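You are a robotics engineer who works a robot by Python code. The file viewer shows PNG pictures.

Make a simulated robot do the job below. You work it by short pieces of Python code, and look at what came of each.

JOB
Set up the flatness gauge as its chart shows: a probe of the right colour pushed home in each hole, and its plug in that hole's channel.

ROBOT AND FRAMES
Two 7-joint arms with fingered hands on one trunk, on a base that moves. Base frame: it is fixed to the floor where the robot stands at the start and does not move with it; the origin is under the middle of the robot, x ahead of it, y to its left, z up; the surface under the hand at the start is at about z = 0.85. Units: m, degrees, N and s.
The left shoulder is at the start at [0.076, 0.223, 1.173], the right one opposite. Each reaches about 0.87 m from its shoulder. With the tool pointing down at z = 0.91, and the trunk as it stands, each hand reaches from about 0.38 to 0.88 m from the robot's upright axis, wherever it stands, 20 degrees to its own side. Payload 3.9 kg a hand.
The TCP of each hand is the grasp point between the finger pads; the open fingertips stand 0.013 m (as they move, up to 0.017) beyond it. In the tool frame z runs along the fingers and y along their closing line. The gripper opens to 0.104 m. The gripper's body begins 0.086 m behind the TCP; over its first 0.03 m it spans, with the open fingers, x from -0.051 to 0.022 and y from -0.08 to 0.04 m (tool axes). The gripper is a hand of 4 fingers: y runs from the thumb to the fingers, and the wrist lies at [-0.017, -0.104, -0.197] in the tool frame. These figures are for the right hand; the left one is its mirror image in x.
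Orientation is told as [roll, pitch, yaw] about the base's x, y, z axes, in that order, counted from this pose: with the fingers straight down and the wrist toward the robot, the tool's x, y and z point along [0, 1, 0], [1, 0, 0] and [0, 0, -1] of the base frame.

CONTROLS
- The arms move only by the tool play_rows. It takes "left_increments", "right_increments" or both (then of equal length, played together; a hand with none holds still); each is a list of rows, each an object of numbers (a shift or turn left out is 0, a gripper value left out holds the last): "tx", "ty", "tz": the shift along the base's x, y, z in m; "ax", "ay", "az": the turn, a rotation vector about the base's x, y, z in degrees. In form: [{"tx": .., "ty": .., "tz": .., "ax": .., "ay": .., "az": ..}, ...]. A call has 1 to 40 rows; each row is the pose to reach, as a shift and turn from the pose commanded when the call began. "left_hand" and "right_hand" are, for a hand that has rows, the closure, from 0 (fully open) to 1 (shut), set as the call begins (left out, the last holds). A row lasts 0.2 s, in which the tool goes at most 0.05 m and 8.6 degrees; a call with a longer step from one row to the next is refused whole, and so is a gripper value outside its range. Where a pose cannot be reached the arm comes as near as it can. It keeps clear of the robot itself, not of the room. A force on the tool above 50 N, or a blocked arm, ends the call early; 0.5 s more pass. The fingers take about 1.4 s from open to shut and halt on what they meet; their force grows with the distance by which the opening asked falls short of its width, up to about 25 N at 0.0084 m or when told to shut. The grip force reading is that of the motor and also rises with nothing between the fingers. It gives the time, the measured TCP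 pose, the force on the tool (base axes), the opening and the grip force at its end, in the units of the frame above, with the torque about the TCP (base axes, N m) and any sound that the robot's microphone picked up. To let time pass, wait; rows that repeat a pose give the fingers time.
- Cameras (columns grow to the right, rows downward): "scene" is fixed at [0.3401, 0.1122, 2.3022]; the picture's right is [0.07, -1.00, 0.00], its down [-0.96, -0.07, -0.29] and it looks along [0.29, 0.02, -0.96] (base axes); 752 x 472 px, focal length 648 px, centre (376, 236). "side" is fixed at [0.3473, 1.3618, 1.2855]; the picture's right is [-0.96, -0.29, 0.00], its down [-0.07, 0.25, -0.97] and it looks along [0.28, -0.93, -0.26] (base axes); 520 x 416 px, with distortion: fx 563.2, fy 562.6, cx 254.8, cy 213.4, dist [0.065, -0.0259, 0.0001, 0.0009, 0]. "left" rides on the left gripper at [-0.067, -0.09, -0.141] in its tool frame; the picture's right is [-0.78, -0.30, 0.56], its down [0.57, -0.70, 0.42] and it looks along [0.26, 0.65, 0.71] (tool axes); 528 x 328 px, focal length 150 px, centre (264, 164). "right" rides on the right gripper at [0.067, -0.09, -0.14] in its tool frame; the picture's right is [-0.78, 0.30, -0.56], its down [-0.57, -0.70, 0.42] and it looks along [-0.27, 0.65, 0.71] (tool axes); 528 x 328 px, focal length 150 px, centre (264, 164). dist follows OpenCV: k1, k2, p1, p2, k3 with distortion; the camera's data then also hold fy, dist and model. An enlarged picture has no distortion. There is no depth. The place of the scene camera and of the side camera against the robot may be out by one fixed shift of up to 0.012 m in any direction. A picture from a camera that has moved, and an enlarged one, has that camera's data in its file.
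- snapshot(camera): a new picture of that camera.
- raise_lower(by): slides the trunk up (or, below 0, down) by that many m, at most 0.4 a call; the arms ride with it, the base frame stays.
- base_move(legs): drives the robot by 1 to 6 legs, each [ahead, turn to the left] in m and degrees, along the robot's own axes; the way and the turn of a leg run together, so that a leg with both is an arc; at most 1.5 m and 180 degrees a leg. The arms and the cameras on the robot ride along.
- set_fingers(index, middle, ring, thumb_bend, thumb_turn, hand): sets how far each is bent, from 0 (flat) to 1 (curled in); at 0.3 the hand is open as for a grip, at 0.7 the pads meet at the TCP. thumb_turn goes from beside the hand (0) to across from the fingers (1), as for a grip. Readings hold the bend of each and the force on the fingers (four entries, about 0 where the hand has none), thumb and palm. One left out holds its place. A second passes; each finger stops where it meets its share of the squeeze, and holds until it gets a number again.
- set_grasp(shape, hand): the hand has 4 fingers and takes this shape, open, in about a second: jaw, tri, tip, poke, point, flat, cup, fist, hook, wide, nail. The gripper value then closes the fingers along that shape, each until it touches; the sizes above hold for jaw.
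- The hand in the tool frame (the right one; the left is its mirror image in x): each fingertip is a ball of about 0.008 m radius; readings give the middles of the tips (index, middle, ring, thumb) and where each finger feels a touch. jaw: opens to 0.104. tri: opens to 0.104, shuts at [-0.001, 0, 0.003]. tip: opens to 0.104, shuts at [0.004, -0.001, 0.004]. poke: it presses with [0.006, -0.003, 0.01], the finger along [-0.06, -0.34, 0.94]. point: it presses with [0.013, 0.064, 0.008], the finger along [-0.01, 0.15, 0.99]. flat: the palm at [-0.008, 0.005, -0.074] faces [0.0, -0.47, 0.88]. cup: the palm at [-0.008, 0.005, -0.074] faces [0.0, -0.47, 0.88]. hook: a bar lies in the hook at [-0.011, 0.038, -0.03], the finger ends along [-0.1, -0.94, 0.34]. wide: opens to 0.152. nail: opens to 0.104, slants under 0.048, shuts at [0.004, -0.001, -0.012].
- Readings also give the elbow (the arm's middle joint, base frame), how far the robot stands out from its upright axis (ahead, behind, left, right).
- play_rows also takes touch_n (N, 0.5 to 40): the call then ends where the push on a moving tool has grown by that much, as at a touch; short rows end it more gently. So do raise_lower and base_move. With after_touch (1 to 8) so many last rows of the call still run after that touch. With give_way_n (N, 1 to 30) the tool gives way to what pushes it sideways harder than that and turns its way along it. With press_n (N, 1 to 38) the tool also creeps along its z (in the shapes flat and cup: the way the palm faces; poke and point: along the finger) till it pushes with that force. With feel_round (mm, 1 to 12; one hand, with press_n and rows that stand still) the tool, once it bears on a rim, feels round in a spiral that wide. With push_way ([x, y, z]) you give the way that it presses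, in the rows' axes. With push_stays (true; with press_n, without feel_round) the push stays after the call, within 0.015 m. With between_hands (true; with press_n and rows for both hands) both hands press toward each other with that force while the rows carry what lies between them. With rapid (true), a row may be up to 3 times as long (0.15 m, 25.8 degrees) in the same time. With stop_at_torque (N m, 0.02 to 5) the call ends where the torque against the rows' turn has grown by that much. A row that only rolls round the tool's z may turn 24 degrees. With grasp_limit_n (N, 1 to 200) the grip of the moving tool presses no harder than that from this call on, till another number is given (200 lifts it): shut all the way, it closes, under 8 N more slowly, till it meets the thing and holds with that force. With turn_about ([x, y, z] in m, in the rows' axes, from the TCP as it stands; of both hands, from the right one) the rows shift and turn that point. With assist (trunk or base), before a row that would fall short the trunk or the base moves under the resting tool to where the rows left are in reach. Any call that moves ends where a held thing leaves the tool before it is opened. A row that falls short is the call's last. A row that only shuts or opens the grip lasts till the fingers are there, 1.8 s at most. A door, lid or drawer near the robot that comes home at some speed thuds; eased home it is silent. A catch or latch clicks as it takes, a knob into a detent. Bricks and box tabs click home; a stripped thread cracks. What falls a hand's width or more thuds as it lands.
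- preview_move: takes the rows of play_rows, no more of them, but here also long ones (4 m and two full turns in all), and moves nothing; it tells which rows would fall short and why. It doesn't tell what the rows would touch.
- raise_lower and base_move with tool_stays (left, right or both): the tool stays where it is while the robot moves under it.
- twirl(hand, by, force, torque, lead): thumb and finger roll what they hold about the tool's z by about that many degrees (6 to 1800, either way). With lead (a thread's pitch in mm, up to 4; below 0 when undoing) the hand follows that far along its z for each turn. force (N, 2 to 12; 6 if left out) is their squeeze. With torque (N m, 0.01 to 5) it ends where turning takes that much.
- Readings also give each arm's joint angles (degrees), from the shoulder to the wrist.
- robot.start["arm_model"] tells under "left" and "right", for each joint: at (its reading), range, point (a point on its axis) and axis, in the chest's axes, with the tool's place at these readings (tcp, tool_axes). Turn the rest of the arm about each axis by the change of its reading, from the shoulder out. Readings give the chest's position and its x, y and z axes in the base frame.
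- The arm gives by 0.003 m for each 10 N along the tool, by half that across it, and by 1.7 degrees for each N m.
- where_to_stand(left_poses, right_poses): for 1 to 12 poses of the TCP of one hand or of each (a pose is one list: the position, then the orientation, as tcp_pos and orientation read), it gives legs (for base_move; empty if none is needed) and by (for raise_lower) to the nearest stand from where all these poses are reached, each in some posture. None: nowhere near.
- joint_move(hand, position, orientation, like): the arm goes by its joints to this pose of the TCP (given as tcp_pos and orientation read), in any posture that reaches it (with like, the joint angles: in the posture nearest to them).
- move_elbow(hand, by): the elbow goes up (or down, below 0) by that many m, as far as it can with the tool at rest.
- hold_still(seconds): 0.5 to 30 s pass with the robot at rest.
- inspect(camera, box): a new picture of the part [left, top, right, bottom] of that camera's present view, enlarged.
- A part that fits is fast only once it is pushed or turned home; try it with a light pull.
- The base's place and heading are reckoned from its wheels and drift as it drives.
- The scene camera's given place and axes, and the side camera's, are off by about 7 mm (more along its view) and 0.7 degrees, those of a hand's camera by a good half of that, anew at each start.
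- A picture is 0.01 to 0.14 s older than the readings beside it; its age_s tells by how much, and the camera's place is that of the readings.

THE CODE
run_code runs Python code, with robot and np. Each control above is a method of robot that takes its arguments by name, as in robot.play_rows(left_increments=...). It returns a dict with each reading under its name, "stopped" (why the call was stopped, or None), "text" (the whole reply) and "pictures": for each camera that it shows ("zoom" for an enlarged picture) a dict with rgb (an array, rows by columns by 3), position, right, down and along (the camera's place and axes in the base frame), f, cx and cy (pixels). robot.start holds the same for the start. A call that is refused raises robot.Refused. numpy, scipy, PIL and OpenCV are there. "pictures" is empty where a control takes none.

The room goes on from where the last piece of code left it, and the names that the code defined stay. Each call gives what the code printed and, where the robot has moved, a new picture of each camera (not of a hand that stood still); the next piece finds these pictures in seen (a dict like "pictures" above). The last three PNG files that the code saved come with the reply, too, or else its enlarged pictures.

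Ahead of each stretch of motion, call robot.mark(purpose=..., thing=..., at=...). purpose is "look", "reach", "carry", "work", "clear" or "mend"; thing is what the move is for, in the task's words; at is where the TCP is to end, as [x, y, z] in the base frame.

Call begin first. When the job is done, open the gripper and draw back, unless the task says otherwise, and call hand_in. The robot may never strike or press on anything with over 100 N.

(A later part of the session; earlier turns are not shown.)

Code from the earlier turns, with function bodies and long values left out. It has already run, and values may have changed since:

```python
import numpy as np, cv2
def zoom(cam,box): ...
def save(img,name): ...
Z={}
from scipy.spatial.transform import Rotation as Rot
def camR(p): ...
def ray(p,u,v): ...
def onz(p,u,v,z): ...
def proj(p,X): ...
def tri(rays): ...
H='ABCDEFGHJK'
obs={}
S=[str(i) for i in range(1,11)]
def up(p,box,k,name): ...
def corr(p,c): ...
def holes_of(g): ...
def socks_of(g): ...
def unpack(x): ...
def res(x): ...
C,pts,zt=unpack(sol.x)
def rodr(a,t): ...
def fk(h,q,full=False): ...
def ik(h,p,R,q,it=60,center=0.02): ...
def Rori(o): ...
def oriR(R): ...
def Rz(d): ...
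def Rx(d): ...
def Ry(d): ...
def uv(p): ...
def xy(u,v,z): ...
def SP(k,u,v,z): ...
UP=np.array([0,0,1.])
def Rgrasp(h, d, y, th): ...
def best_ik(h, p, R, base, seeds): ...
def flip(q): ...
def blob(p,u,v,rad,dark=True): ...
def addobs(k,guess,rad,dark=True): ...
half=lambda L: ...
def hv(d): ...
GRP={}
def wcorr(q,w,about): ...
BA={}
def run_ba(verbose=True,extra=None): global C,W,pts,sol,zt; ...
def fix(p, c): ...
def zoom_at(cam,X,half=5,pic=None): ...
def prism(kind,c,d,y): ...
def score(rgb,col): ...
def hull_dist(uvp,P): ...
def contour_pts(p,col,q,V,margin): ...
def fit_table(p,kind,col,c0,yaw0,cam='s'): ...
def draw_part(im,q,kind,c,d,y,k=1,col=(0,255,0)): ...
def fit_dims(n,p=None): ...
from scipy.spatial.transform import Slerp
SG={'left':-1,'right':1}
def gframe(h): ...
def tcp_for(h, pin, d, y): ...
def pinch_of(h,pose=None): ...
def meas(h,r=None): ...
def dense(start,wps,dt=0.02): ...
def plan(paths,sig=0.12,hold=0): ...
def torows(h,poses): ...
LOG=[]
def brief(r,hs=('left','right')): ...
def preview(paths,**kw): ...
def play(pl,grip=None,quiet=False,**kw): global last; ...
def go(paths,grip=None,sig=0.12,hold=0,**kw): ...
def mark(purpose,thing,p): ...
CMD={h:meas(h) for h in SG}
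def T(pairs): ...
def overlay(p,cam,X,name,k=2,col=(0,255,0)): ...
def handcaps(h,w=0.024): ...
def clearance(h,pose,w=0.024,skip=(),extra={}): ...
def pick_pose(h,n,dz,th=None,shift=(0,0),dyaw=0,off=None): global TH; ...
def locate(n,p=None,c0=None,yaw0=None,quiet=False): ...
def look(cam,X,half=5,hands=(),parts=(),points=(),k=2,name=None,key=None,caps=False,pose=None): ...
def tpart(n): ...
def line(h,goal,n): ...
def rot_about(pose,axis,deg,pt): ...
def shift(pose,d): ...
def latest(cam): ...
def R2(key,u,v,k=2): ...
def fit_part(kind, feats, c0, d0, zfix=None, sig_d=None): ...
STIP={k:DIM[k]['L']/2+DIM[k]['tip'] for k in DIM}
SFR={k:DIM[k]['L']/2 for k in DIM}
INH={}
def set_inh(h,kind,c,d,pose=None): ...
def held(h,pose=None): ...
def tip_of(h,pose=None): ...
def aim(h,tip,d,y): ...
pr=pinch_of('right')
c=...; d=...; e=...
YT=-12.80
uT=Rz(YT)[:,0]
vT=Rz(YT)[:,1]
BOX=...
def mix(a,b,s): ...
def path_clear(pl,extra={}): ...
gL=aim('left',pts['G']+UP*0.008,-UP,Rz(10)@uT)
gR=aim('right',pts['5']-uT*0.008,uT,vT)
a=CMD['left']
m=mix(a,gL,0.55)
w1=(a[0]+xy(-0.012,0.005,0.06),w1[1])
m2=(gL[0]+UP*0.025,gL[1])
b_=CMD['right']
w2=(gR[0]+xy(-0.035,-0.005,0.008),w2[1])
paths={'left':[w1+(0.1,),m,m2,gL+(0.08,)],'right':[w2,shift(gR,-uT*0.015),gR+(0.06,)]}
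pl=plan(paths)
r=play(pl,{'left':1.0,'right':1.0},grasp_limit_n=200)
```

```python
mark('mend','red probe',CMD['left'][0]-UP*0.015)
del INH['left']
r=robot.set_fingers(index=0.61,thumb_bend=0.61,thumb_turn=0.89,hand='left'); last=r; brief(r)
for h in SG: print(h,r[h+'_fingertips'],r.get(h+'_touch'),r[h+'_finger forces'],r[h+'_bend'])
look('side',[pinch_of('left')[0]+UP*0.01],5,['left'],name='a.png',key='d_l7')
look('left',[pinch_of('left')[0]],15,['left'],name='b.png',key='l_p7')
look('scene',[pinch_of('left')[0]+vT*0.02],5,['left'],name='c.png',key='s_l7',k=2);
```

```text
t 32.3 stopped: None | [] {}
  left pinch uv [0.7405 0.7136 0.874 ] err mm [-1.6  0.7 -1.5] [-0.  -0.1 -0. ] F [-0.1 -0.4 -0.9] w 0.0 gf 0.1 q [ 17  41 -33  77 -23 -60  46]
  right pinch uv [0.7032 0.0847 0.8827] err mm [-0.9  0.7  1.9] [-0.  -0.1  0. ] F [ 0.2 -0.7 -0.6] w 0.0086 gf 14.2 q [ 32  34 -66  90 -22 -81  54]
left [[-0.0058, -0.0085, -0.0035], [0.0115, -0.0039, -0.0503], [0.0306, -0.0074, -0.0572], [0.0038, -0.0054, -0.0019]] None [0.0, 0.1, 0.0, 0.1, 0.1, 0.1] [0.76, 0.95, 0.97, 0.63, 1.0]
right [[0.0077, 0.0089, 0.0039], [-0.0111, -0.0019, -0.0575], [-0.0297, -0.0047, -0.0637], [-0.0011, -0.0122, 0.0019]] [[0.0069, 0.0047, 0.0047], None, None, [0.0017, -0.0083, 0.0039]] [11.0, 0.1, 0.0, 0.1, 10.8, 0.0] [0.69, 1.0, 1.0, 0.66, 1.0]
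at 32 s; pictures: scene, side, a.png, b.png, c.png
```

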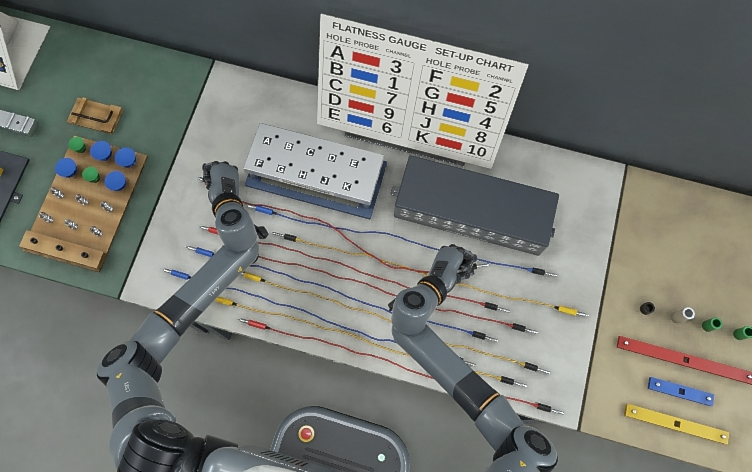

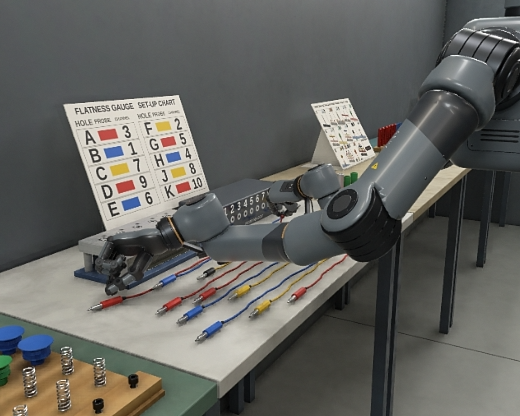

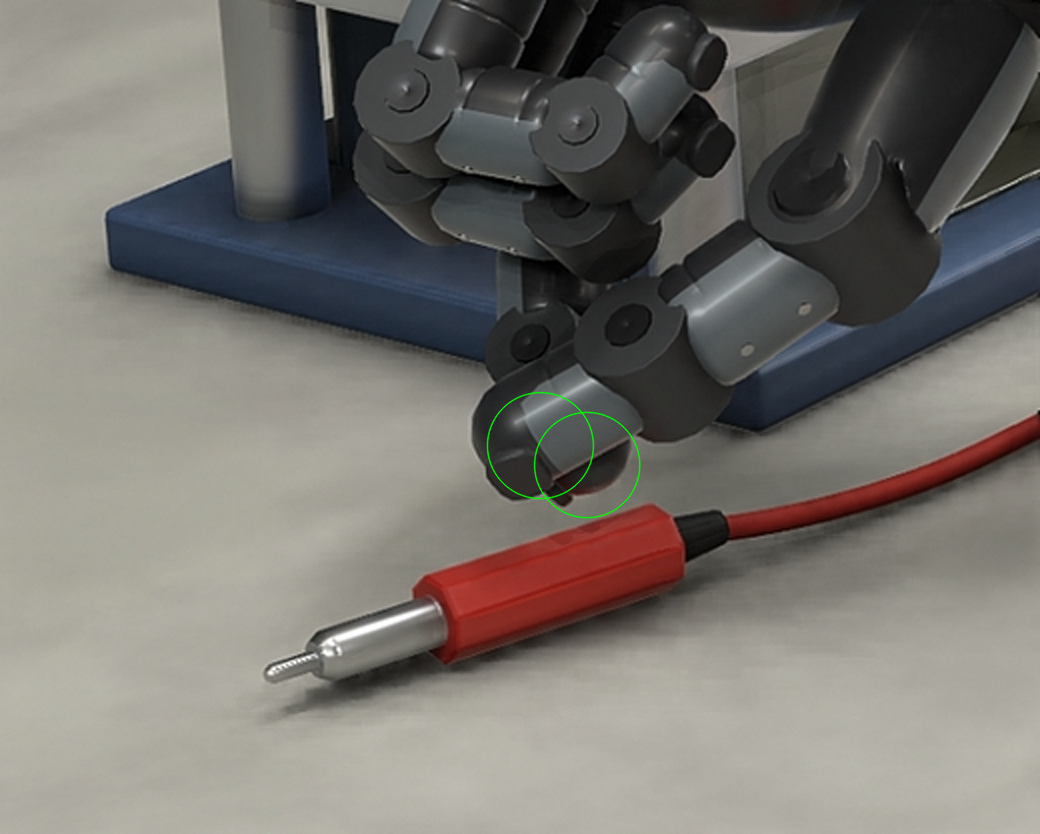

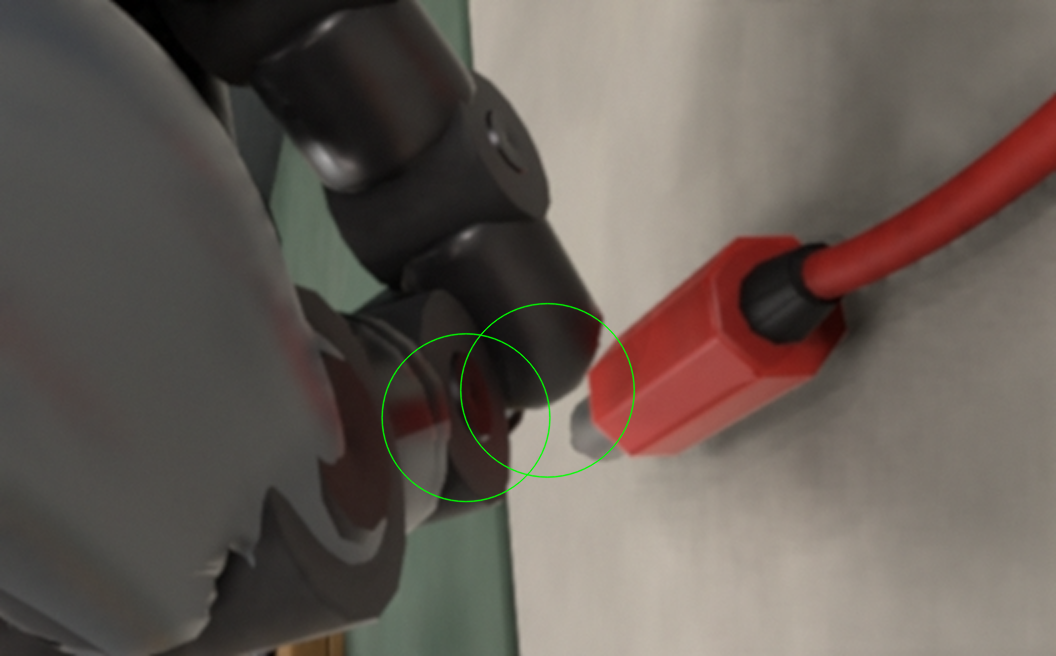

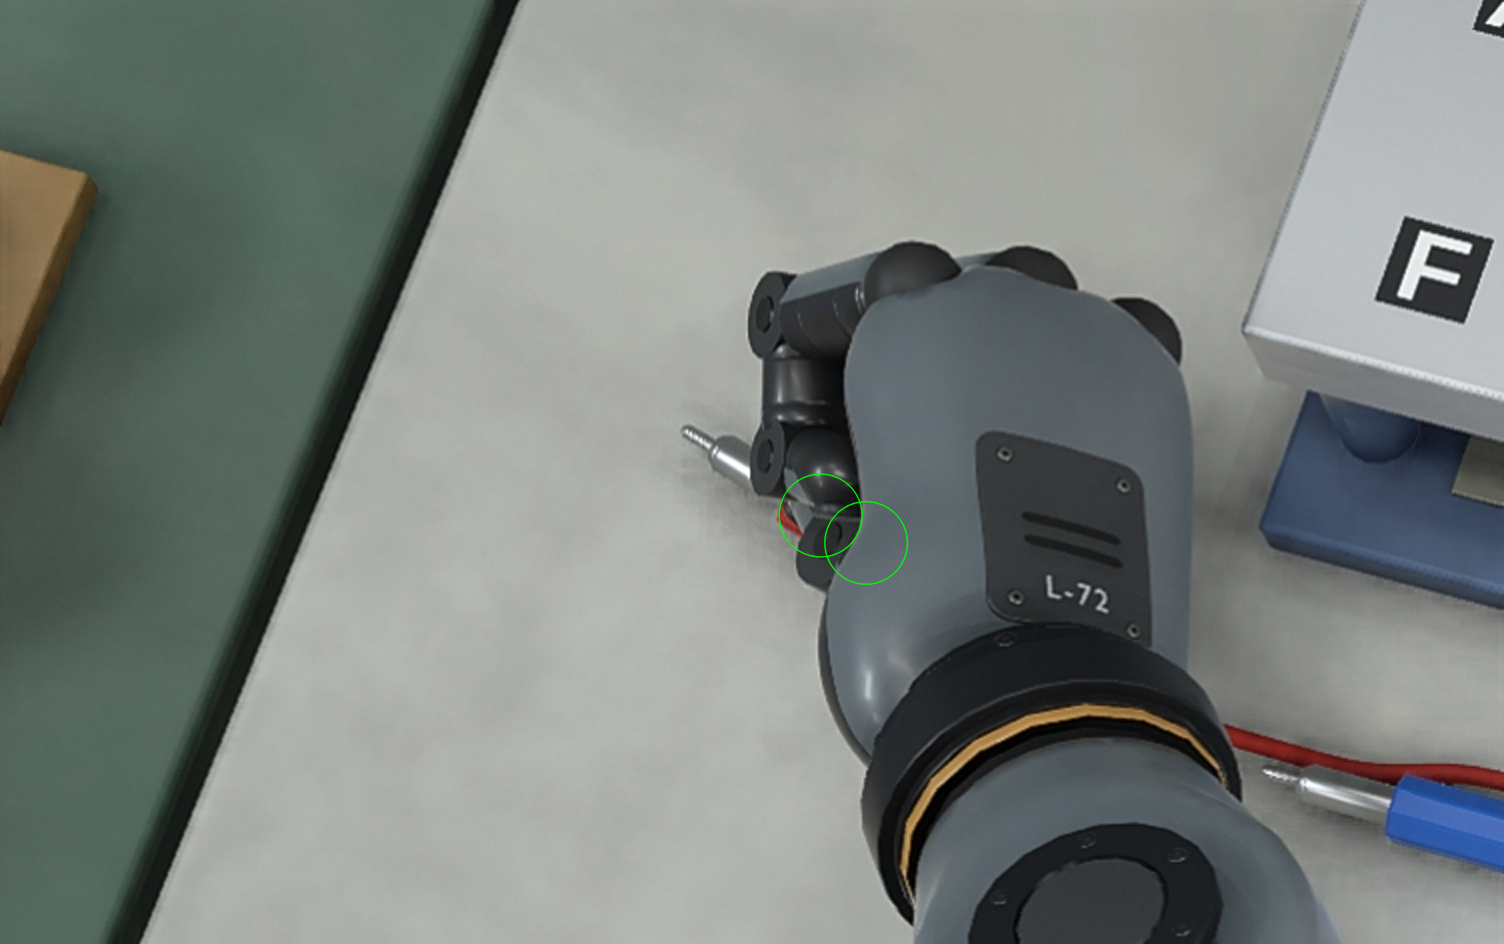

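```python
print(last['text'])
r=robot.snapshot(camera='left'); print(r.keys()); print(r['text'])
```

```text
time_s: 32.3
left_tcp_pos: [0.8795, 0.532, 0.8795]
left_orientation: [43.2, -13.1, -8.2]
left_wrist_force: [-0.2, -0.4, -0.9]
left_mean force: [-0.12, 0.01, 0.12]
left_wrist_torque: [0.02, 0.03, -0.01]
left_grip_width: 0.0
left_finger_force: 0.1
left_shape: fingers
left_bend: [0.76, 0.95, 0.97, 0.63, 1.0]
left_finger forces: [0.0, 0.1, 0.0, 0.1, 0.1, 0.1]
left_fingertips: [[-0.0058, -0.0085, -0.0035], [0.0115, -0.0039, -0.0503], [0.0306, -0.0074, -0.0572], [0.0038, -0.0054, -0.0019]]
left_joint angles: [17.4, 40.7, -32.7, 77.1, -23.4, -59.6, 45.5]
left_elbow: [0.422, 0.584, 1.0612]
right_tcp_pos: [0.7037, -0.0731, 0.8882]
right_orientation: [-45.2, -13.0, -2.5]
right_wrist_force: [0.0, -0.7, -0.6]
right_mean force: [0.03, 0.14, -0.14]
right_wrist_torque: [0.0, -0.02, -0.05]
right_grip_width: 0.0086
right_finger_force: 14.2
right_shape: tip
right_bend: [0.69, 1.0, 1.0, 0.66, 1.0]
right_finger forces: [11.0, 0.1, 0.0, 0.1, 10.8, 0.0]
right_fingertips: [[0.0077, 0.0089, 0.0039], [-0.0111, -0.0019, -0.0575], [-0.0297, -0.0047, -0.0637], [-0.0011, -0.0122, 0.0019]]
right_touch: [[0.0069, 0.0047, 0.0047], -, -, [0.0017, -0.0083, 0.0039]]
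right_joint angles: [32.4, 34.1, -66.0, 89.7, -22.4, -80.7, 53.6]
right_elbow: [0.3034, -0.1521, 1.0676]
trunk travel left (down, up): [-0.724, 0.216]
robot x, y, heading: [0.1539, 0.2457, -13.7]
stands out: [0.673, 0.237, 0.471, 0.42]
chest position: [0.1521, 0.2454, 1.2705]
chest axes: [[0.9707, -0.2404, -0.0001], [0.2404, 0.9707, 0.0], [0.0001, 0.0, 1.0]]
dict_keys(['stopped', 'text', 'taken', 'pictures'])
taken
at 32 s; pictures: none, as the robot has not moved
```

```python
CMD['right']=shift(CMD['right'],xy(-0.0005,0.0004,0.001))
gR=aim('right',pts['5']-uT*0.008,uT,vT)
w2=mix(CMD['right'],gR,0.8); w2=(gR[0]+xy(-0.035,-0.005,0.008),w2[1])
paths={'left':[shift(CMD['left'],UP*0.004)],'right':[w2,shift(gR,-uT*0.015),gR+(0.06,)]}
pl=plan(paths); path_clear({'right':pl['right']})
mark('carry','red plug to channel 5',gR[0])
r=play(pl,{'left':0.74})
def fing(hs=SG):
    for h in hs: print(h,[last[h+'_fingertips'][i] for i in (0,3)],'touch',last.get(h+'_touch'),last[h+'_finger forces'],last[h+'_bend'])
fing()
look('scene',[tip_of('right')],5,['right'],[held('right')],[pts[n] for n in S],name='a.png',key='s_k',k=2)
look('side',[tip_of('right')],5,['right'],[held('right')],[pts[n] for n in S],name='b.png',key='d_k')
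look('right',[pinch_of('right')[0]],15,['right'],[held('right',meas('right'))],[pts[n] for n in S],name='c.png',key='r_k');
```

```text
right 14 rows; least clearance {'tip-box': (8, '', 13)}
t 35.4 stopped: None | ["left joints allow a turn about the tool's z of: [130.0, -90.0]", "right joints allow a turn about the tool's z of: [60.0, -270.0]"] {}
  left pinch uv [0.7408 0.7143 0.8773] err mm [-1.3  1.3 -2.2] [-0.  -0.1 -0. ] F [-0.6 -0.6  0.2] w 0.0267 gf 0.0 q [ 17  41 -32  78 -23 -60  45]
  right pinch uv [0.7278 0.1173 0.8945] err mm [-0.1 -0.6  1. ] [ 0.2 -0.1 -0.1] F [0.3 0.5 0.3] w 0.0066 gf 25.0 q [ 28  54 -56  86 -39   7  46]
left [[-0.009, 0.0201, 0.0034], [-0.0001, -0.0223, 0.0028]] touch None [0.1, 0.0, 0.0, 0.0, 0.0, 0.0] [0.61, 0.93, 0.95, 0.6, 1.0]
right [[0.0069, 0.0081, 0.0039], [-0.0014, -0.0111, 0.002]] touch [[0.0064, 0.0038, 0.0045], None, None, [0.002, -0.0071, 0.0032]] [19.0, 0.1, 0.1, 0.0, 19.6, 0.0] [0.7, 1.0, 1.0, 0.66, 1.0]
at 36 s; pictures: scene, right, left, side, a.png, b.png, c.png
```

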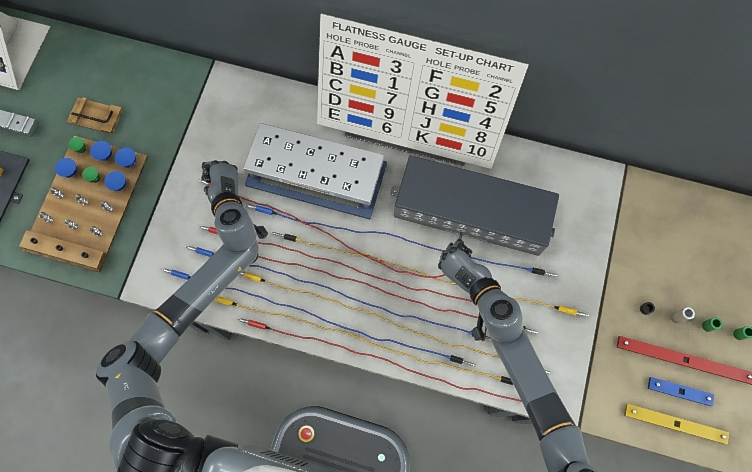

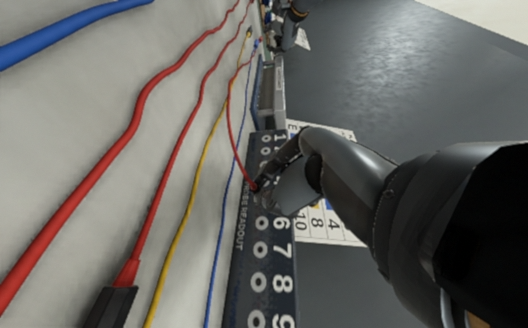

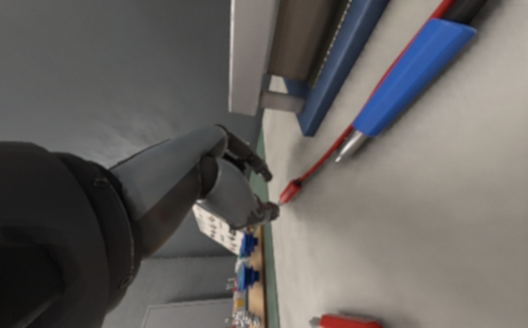

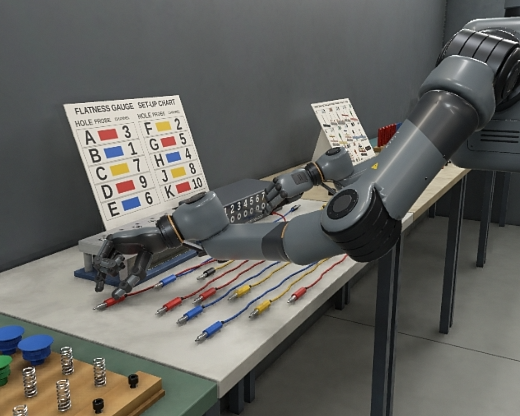

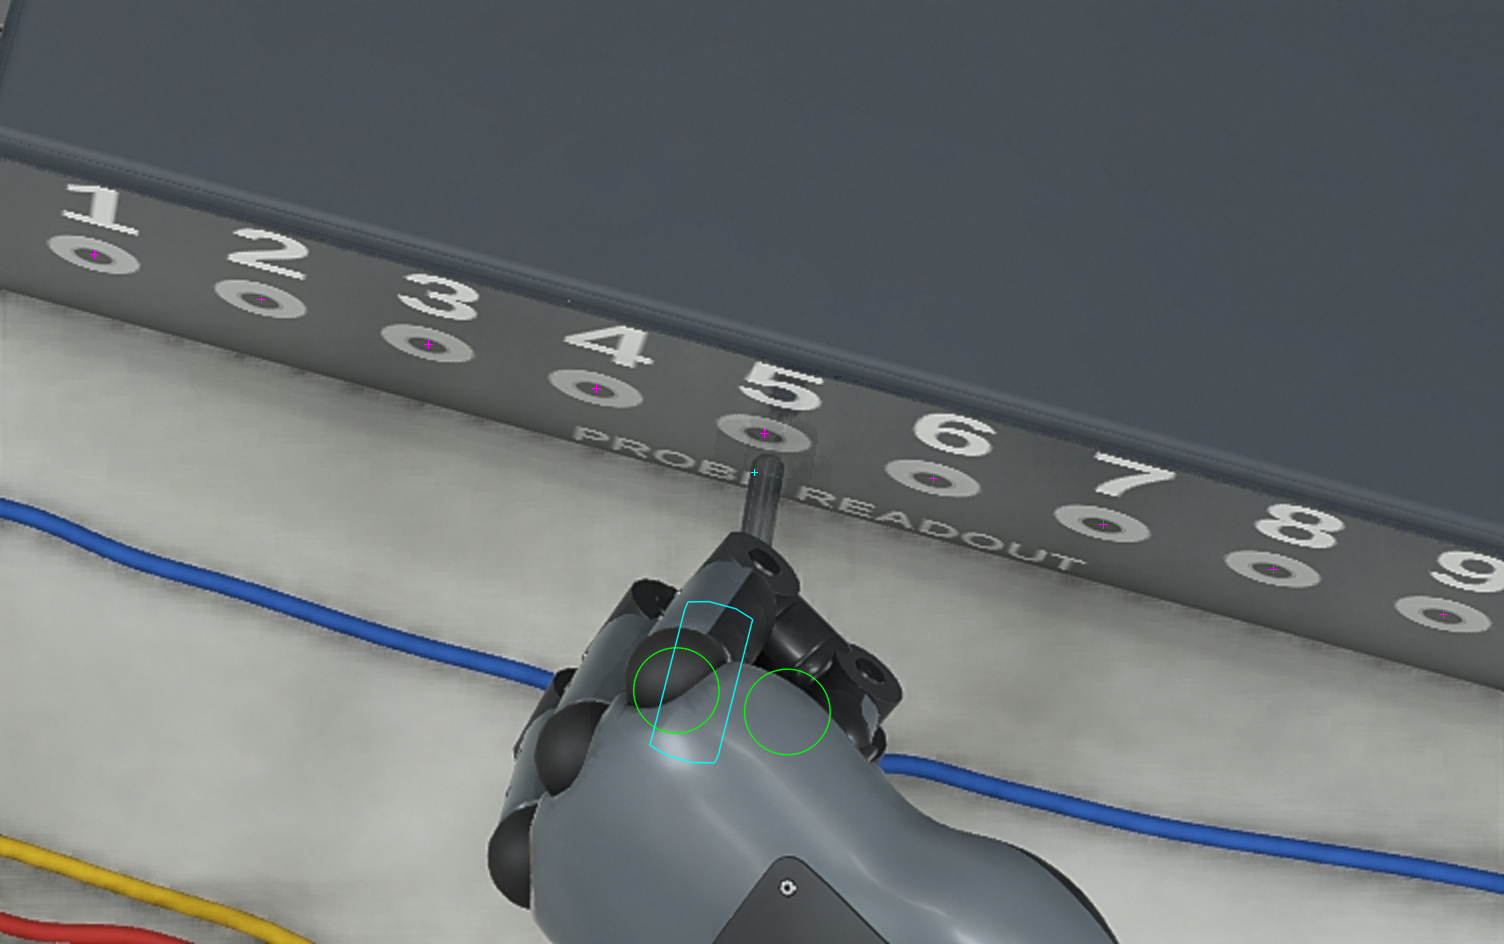

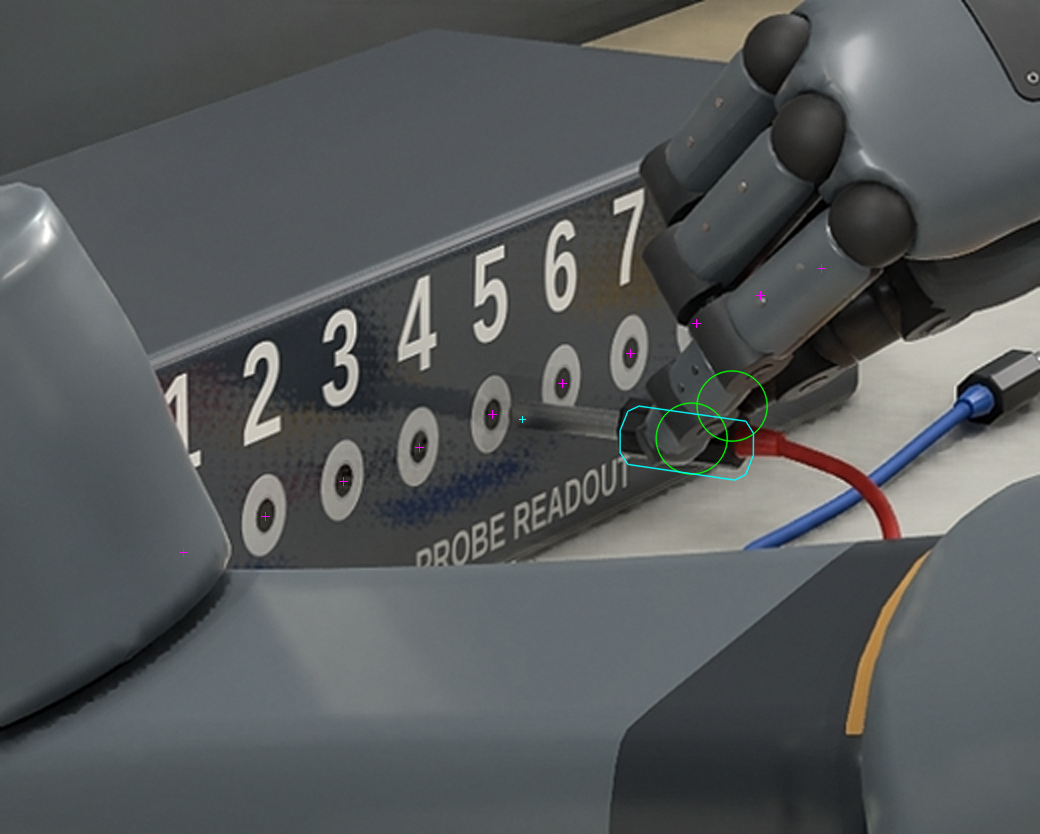

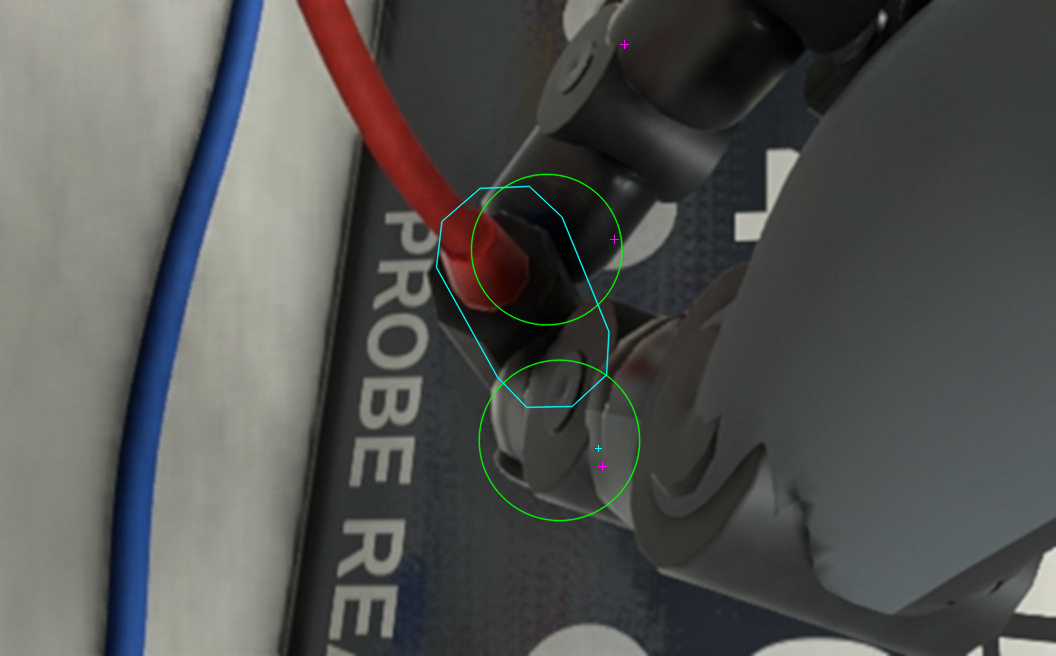

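```python
def crop(key,X,half=70,k=6,gain=(0,200),parts=(),points=(),name=None,grid=True):
    z=Z[key]; q=fix(z,z['cam']); u=np.round(proj(q,X)).astype(int)
    im=cv2.copyMakeBorder(z['rgb'],half,half,half,half,cv2.BORDER_CONSTANT)[u[1]:u[1]+2*half,u[0]:u[0]+2*half]
    im=np.clip((im.astype(float)-gain[0])*255/(gain[1]-gain[0]),0,255).astype(np.uint8)
    im=cv2.resize(im,None,fx=k,fy=k,interpolation=cv2.INTER_CUBIC)
    c=dict(z); c['rgb']=im; c['f']=z['f']*k; c['cx']=(z['cx']-(u[0]-half)+0.5)*k-0.5; c['cy']=(z['cy']-(u[1]-half)+0.5)*k-0.5
    Z[key+'c']=c; q=fix(c,z['cam']); im=im.copy()
    for kind,cc,d,y in parts: 
        draw_part(im,q,kind,cc,d,y,1,(0,255,255))
    for P in points:
        t=proj(q,P); cv2.drawMarker(im,(int(round(t[0])),int(round(t[1]))),(255,0,255),cv2.MARKER_CROSS,9,1)
    if name: save(im,name)
    return im
def R2(key,u,v,k=None):
    k=k or (1 if key.endswith('c') else 2)
    return ray(fix(Z[key],Z[key]['cam']),(u+0.5)/k-0.5,(v+0.5)/k-0.5)
crop('s_k',tip_of('right'),50,8,(20,170),points=[pts['5']],name='a.png')
crop('d_k',tip_of('right')-uT*0.025,85,6,(10,170),points=[pts['5']],name='b.png');
```

```text
at 36 s; pictures: a.png, b.png
```

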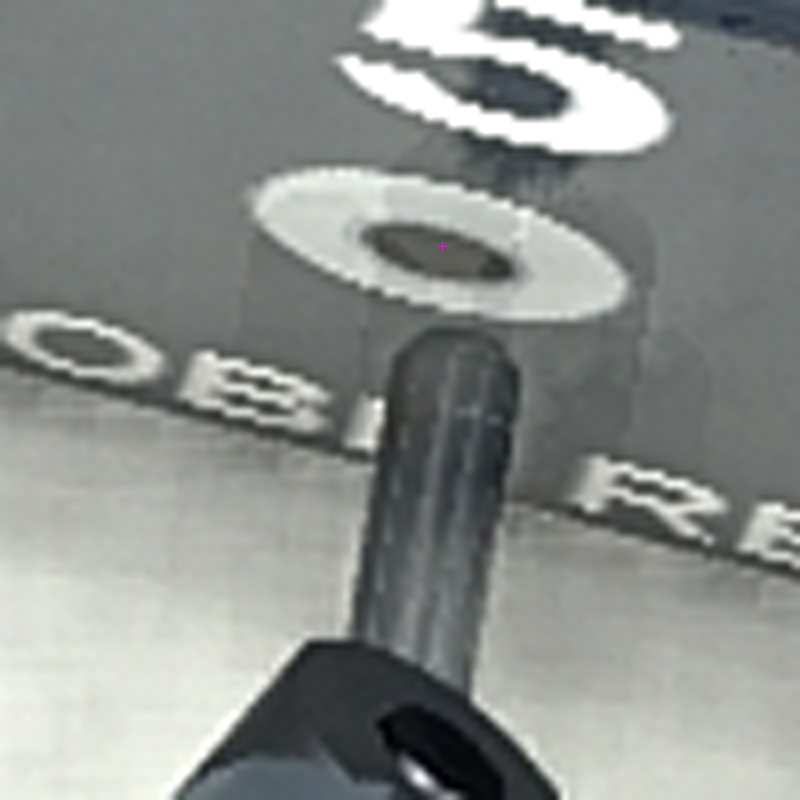

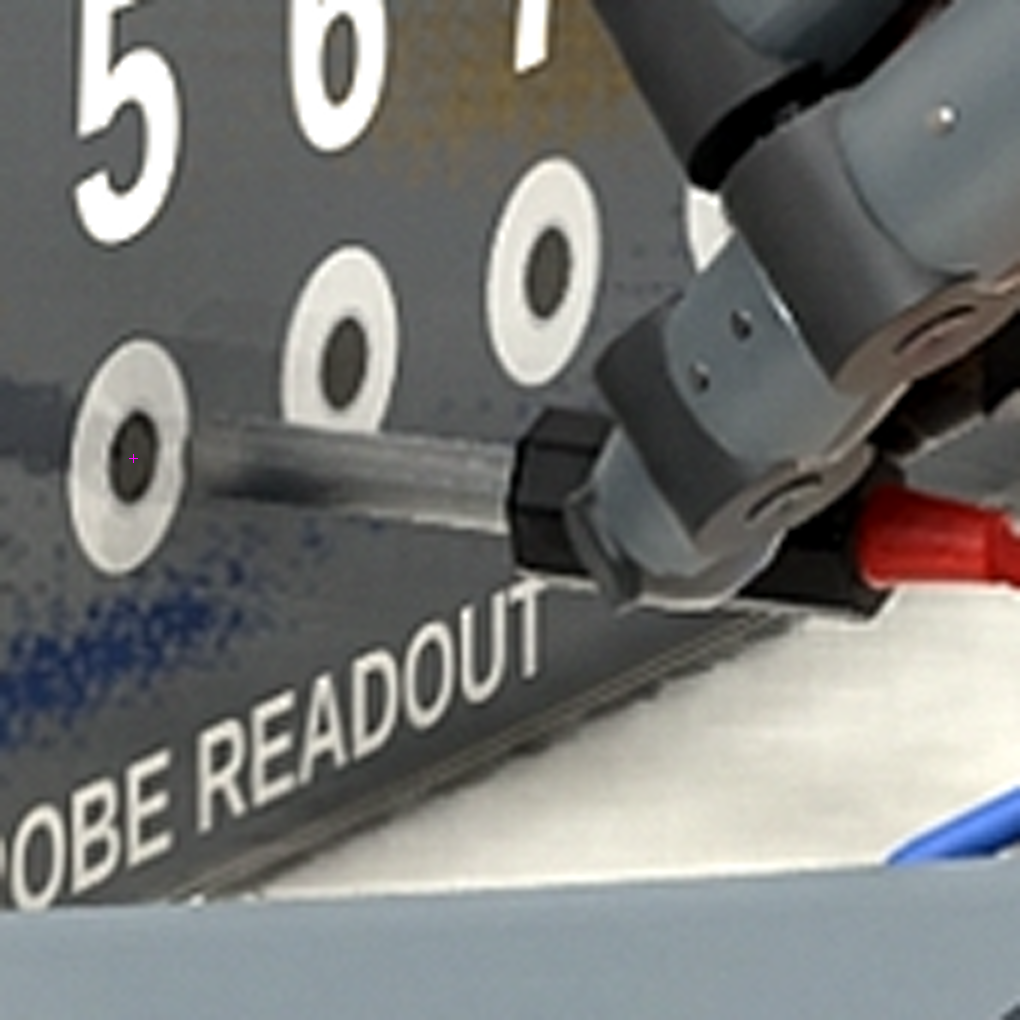

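```python
SBALL={'G':STIP['G']-0.003,'P':STIP['P']-0.0017}
def refit(h,feats,target=None,sig_d=8):
    k,c0,d0,y=held(h); c,d,e=fit_part(k,feats,c0,d0,sig_d=sig_d); print('res',e[:-5])
    set_inh(h,k,c,d); t=c+d*STIP[k]
    print('dir uv',np.round(np.degrees(uv(d)),1),'tip-target mm',np.round(uv(t-pts[target])*1000,1) if target else uv(t))
refit('right',[('s_kc',456,385,SBALL['G']),('s_kc',413,660,None),('d_kc',220,457,SBALL['G']),('d_kc',500,491,None),('d_kc',875,535,-SFR['G']),('d_kc',990,548,None),('r_k',492,275,-SFR['G'])],'5')
```

```text
res [-0.1 -0.8  0.1 -0.8  0.2 -0.2  1.   0.  -0.3  0.2 -1.1 -0.6  0.   1.   1.1]
right in hand: c [ 6.4  1.7 -1.8] d(deg y,n) [3.3 0.4]
dir uv [57.3  1.6 -0. ] tip-target mm [-4.6 -2.2  0.7]
at 36 s; pictures: none, as the robot has not moved
```

```python
refit('right',[('s_kc',456,385,SBALL['G']),('s_kc',413,660,None),('d_kc',220,457,SBALL['G']),('d_kc',500,491,None),('d_kc',875,535,-SFR['G']),('d_kc',990,548,None)],'5',sig_d=30)
a=crop('s_k',tip_of('right'),50,8,(20,170),[held('right')],points=[pts['5'],tip_of('right')-held('right')[2]*0.015])
crop('d_k',tip_of('right')-uT*0.025,85,6,(10,170),[held('right')],points=[pts['5']],name='b.png'); save(a,'a.png')
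k,c,d,y=held('right'); q=fix(Z['r_k'],'r'); print(proj(q,c-d*SFR['G'])*2)
```

```text
res [-0.2  0.  -0.1  0.2 -0.  -0.   0.1  0.   0.   0.  -0.1 -0. ]
right in hand: c [ 7.7 -1.6 -2.5] d(deg y,n) [8.4 1.1]
dir uv [56.9  6.7  0.7] tip-target mm [-3.7 -1.7  0.5]
[491.4583 332.4644]
at 36 s; pictures: b.png, a.png
```

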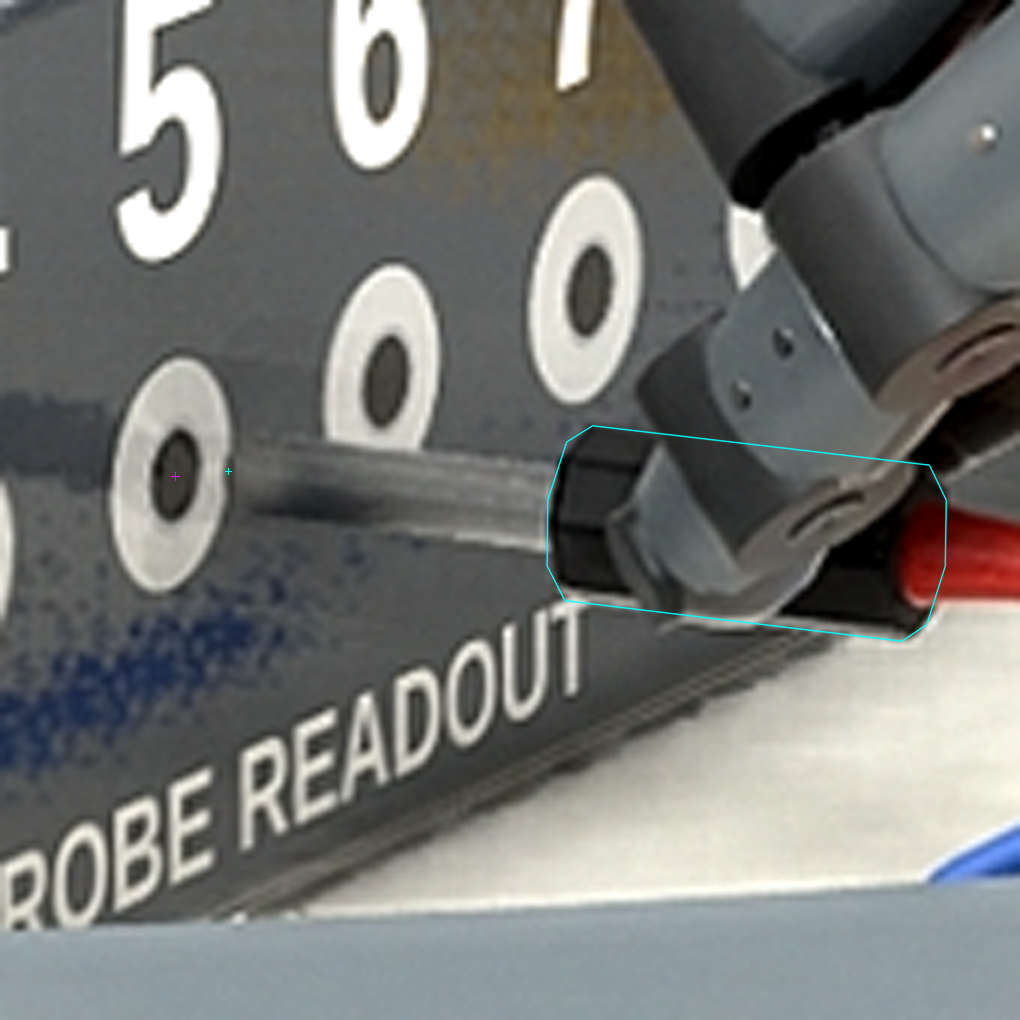

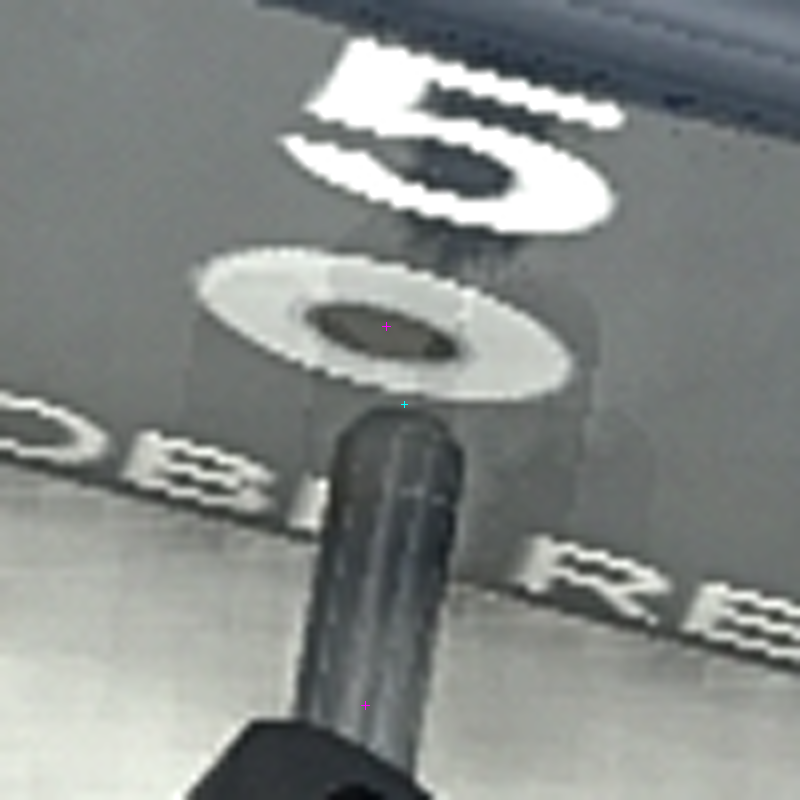

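```python
a=look('right',[pts[s] for s in ['6','7','8']],14,points=[pts[s] for s in S],key='r_s3',name='a.png')
a=look('right',[pts[s] for s in ['1','2']],14,points=[pts[s] for s in S],key='r_t3',name='b.png')
for i,(c_,r_) in enumerate(LOG): print(i,r_['time_s'],r_['left_tcp_pos'],r_['right_tcp_pos'])
```

```text
0 18.9 [0.8828, 0.487, 0.8835] [0.6976, -0.104, 0.8854]
1 21.1 [0.8834, 0.4889, 0.8644] [0.6959, -0.1044, 0.8675]
2 22.2 [0.8826, 0.4858, 0.8702] [0.6957, -0.1049, 0.8648]
3 24.1 [0.881, 0.5332, 0.8665] [0.7031, -0.0744, 0.885]
4 27.3 [0.8796, 0.5297, 0.8716] [0.703, -0.0745, 0.8851]
5 28.3 [0.8841, 0.5298, 0.8664] [0.703, -0.0745, 0.8851]
6 29.8 [0.8841, 0.5294, 0.8659] [0.7029, -0.0745, 0.8851]
7 30.9 [0.8809, 0.531, 0.881] [0.7044, -0.074, 0.8863]
8 35.4 [0.8799, 0.5326, 0.8828] [0.7354, -0.0476, 0.9]
at 36 s; pictures: a.png, b.png
```

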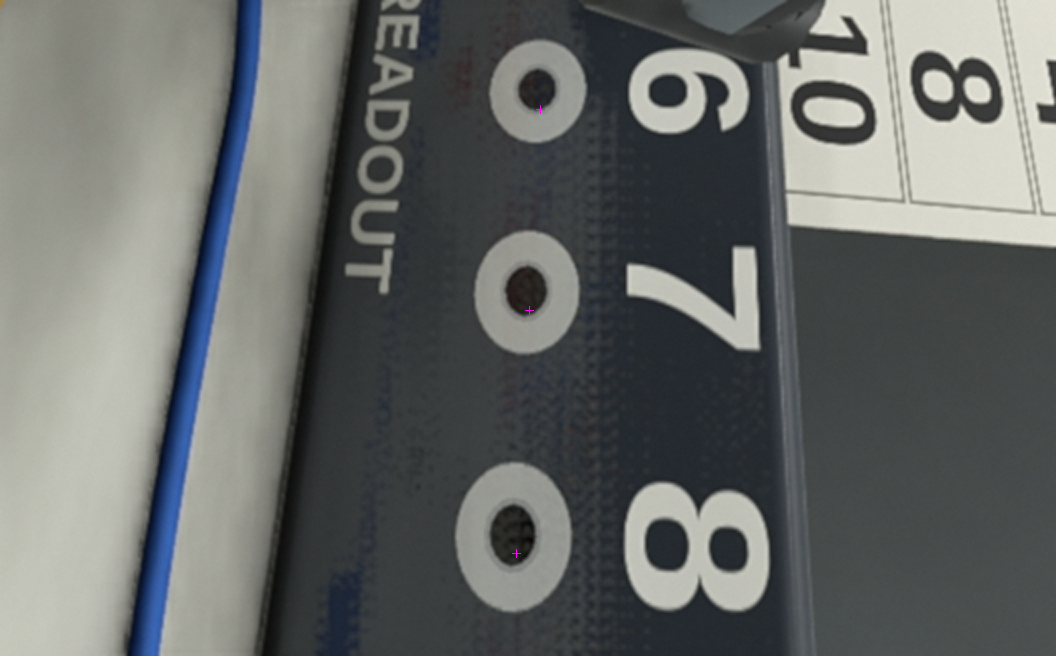

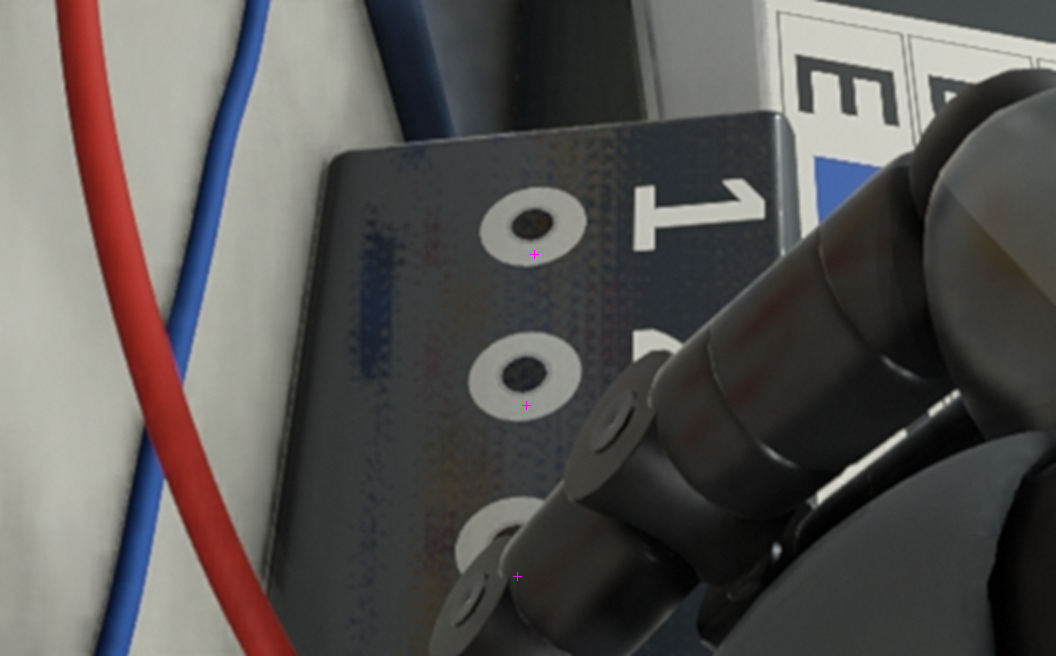

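```python
obs['r_s3']=hv({'6':(538,91),'7':(527,292),'8':(513.5,536)}); obs['r_t3']=hv({'1':(533,226),'2':(525,376)}); GRP['r_s3']=GRP['r_t3']='r3'
obs['r_p3']=hv({'8':(825,182)}); GRP['r_p3']='r4'
obs['l_p2']=hv({'P1':(758,439)}); GRP['l_p2']='l4'
def lp(i,h): r_=LOG[i][1]; return np.array(r_[h+'_tcp_pos']),Rori(r_[h+'_orientation']),np.array(r_[h+'_fingertips'])
FT=[]
def ft(key,i,h,f,u,v):
    p,R,T_=lp(i,h); FT.append((key,p+R@T_[f],(u/2-0.25,v/2-0.25),0.0007 if key[0] in 'lr' else 0.0012))
ft('l_p2',0,'left',0,265,68); ft('r_p3',0,'right',0,660,113); ft('l_p3',1,'left',0,515,100); ft('r_p4',1,'right',0,575,143); ft('l_p5',4,'left',0,450,8)
ft('d_l2',0,'left',0,430,497); ft('d_l2',0,'left',3,622,553); ft('d_l3',1,'left',0,435,483); ft('d_l3',1,'left',3,603,537); ft('d_l5',4,'left',0,422,492); ft('d_l5',4,'left',3,603,553)
ft('s_l5',4,'left',3,826,575); ft('s_r6',6,'right',3,650,487)
def extra(Cc,pp,z,dr):
    out=[]
    for key,X,uv_,sg in FT:
        q=corr(Z[key],Cc[key[0]])
        if key[0] in 'sd': q=wcorr(q,np.array([dr[0],dr[1],0,0,0,dr[2]]),np.zeros(3))
        o,d=ray(q,*uv_); out.append(np.cross(X-o,d)/sg)
    out.append([(z-0.8503)/0.001])
    return out
oldpts=dict(pts); oldz=zt
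run_ba(extra=extra)
print([np.round(np.linalg.norm(e),1) for e in extra(C,pts,zt,BA['dr'])])
for n in ['A','K','1','10','P7','G9']: print(n,uv(pts[n]),uv(pts[n]-oldpts[n])*1000)
```

```text
cost 259.3286614040732 504 zt 0.850547316064147 drift [-0.0065  0.0077] -0.3252631805694855
s [-4.7489 -2.5867  2.3768] [-0.0379  0.4241  1.0227]
d [  0.9088   2.0699 -13.9201] [-0.2354 -0.3022  0.0799]
l [-1.3695  2.3132 -2.1402] [ 0.1626  0.001  -0.0793]
r [  1.6001   1.6717 -13.1662] [-0.1294 -0.1803 -0.3301]
  l0 [ 1.1156  1.1713 -0.0649] [ 0.0318 -0.0535  0.024 ]
  l1 [-0.3139  0.2017  1.0949] [-0.0014 -0.0001 -0.0305]
  l4 [ 0.0107 -1.248  -0.2825] [-0.0352  0.0024 -0.012 ]
  r0 [-1.1423 -1.3379 -0.6661] [0.0388 0.0253 0.0383]
  r1 [-1.6623 -1.2336  1.0435] [-0.0306  0.0443 -0.2705]
  r2 [-4.6001 -2.7654 -0.1873] [-0.1181  0.1463 -0.2081]
  r3 [-0.819   0.031  -0.6205] [-0.008   0.0324 -0.0226]
  r4 [11.0706  7.2893 -2.352 ] [0.1237 0.0064 0.602 ]
holes [ 0.9756  0.3775  0.9308 -0.2303  0.0521  0.0581] -13.195114462553745 socks [ 0.8108  0.0748  0.8903 -0.2308  0.0331] -13.222040542351035
sd [0.0005 0.0005 0.0004 0.0014 0.0001 0.0001 0.0005 0.0005 0.0004 0.0014 0.     0.0004]
[np.float64(1.4), np.float64(2.3), np.float64(1.5), np.float64(2.4), np.float64(1.5), np.float64(0.5), np.float64(0.7), np.float64(1.3), np.float64(1.3), np.float64(1.4), np.float64(1.3), np.float64(0.8), np.float64(4.0), np.float64(0.2)]
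A [0.8677 0.5843 0.9308] [-4.6121  0.0618 -0.641 ]
K [0.8082 0.3762 0.9308] [-6.4089 -0.9533 -0.641 ]
1 [0.7741 0.2525 0.8903] [-7.6553 -1.5536 -0.6435]
10 [ 0.7719 -0.0451  0.8903] [-9.7815 -3.641  -0.6435]
P7 [0.5124 0.76   0.8575] [-5.9041  4.0683 -0.9554]
G9 [ 0.4406 -0.1902  0.8567] [-12.9472  -3.518   -0.9554]
at 36 s; pictures: none, as the robot has not moved
```

```python
obs['r_p3']=hv({'9':(825,182)})
run_ba(extra=extra)
print([np.round(np.linalg.norm(e),1) for e in extra(C,pts,zt,BA['dr'])])
for n in ['A','K','1','10','P7','G9']: print(n,uv(pts[n]),uv(pts[n]-oldpts[n])*1000)
```

```text
cost 68.43599174389252 504 zt 0.8500537027509121 drift [-0.0027  0.0049] -0.11795504297163634
s [-4.034  -0.1286  7.5103] [0.063  0.3786 0.775 ]
d [ 6.5006  2.582  -9.8657] [-0.2471 -0.564   0.0349]
l [-0.6694  1.94   -0.3211] [ 0.0102 -0.1472 -0.3145]
r [ 1.7587  4.1429 -9.5921] [ 0.1358 -0.2211 -0.4445]
  l0 [ 0.7182  0.1236 -0.3033] [ 0.0312 -0.0312 -0.0617]
  l1 [ 0.0118 -0.131   0.6238] [-0.0407 -0.0016  0.0634]
  l4 [-0.0503 -1.0483 -0.2602] [-0.0295  0.0038 -0.0096]
  r0 [-0.6498 -0.2367 -0.2439] [0.0504 0.0427 0.0773]
  r1 [0.1542 0.0939 1.2872] [-0.0404 -0.0351 -0.0616]
  r2 [-0.6415  0.7163 -0.4247] [-0.0352  0.0553  0.0344]
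  r3 [ 0.5932  1.1009 -0.8031] [0.0232 0.0234 0.0097]
  r4 [-0.2243 -0.063  -0.6533] [ 0.027   0.0181 -0.011 ]
holes [ 0.9766  0.379   0.9302 -0.2223  0.052   0.058 ] -12.73676897828889 socks [ 0.8148  0.0758  0.8896 -0.2226  0.033 ] -12.753573641280159
sd [0.0005 0.0005 0.0004 0.0014 0.0001 0.0001 0.0005 0.0005 0.0004 0.0014 0.     0.0004]
[np.float64(1.2), np.float64(1.1), np.float64(1.9), np.float64(0.7), np.float64(1.3), np.float64(0.6), np.float64(0.8), np.float64(0.7), np.float64(0.8), np.float64(0.9), np.float64(1.1), np.float64(0.7), np.float64(1.1), np.float64(0.2)]
A [0.8684 0.586  0.9302] [-3.9617  1.7561 -1.2513]
K [0.8106 0.378  0.9302] [-3.9653  0.855  -1.2513]
1 [0.7777 0.2544 0.8896] [-4.0343  0.3444 -1.3322]
10 [ 0.778  -0.0423  0.8896] [-3.7274 -0.8428 -1.3322]
P7 [0.5127 0.7581 0.8571] [-5.5583  2.2182 -1.449 ]
G9 [ 0.4488 -0.1886  0.8563] [-4.8109 -1.9112 -1.449 ]
at 36 s; pictures: none, as the robot has not moved
```

```python
YT=-12.745; uT=Rz(YT)[:,0]; vT=Rz(YT)[:,1]
for k in BOX: BOX[k]=(list(np.array(BOX[k][0])+[-0.004,0.001,0]),list(np.array(BOX[k][1])+[-0.004,0.001,-0.001]))
d=xy(0.993,0.117,0.012); d/=np.linalg.norm(d); t=pts['5']+xy(-0.0037,-0.0017,0.0005)
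set_inh('right','G',t-d*STIP['G'],d)
g0=aim('right',pts['5']-uT*0.0025,uT,vT)
rows=line('right',g0,3)+[shift(g0,uT*s) for s in [0.0015,0.003,0.0045,0.006,0.008,0.011,0.014,0.017,0.020]]
mark('work','red plug into channel 5',g0[0]+uT*0.0315)
r=play({'right':rows},touch_n=4)
fing(['right'])
print('tip depth',uv(tip_of('right')-pts['5'])*1000)
look('side',[pts['5']],5,['right'],[held('right')],[pts[n] for n in S],name='b.png',key='d_k');
```

```text
right in hand: c [ 3.8 -1.9 -3.9] d(deg y,n) [8.5 1.1]
t 38.8 stopped: stopped in row 12 (right hand): the force on the tool changed by as much as was asked; the commanded pose now lies on the row's line, as far along as the tool got | ["right joints allow a turn about the tool's z of: [50.0, -280.0]", "stopped in row 12 (right hand): the force on the tool changed by as much as was asked; the commanded pose now lies on the row's line, as far along as the tool got"] {}
  right pinch uv [0.7424 0.1249 0.8933] err mm [0. 0. 0.] [0. 0. 0.] F [ 0.2 -0.6  0.3] w 0.0072 gf 24.7 q [ 34  54 -64  86 -36  -3  51]
right [[0.0069, 0.0068, 0.004], [-0.0005, -0.0113, 0.0012]] touch [[0.0076, 0.0028, 0.0047], None, None, [0.0023, -0.0074, 0.0044]] [20.2, 0.0, 0.1, 0.0, 20.1, 0.0] [0.7, 1.0, 1.0, 0.66, 1.0]
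tip depth [10.582   0.7088 -0.2838]
at 39 s; pictures: scene, right, side, b.png
```

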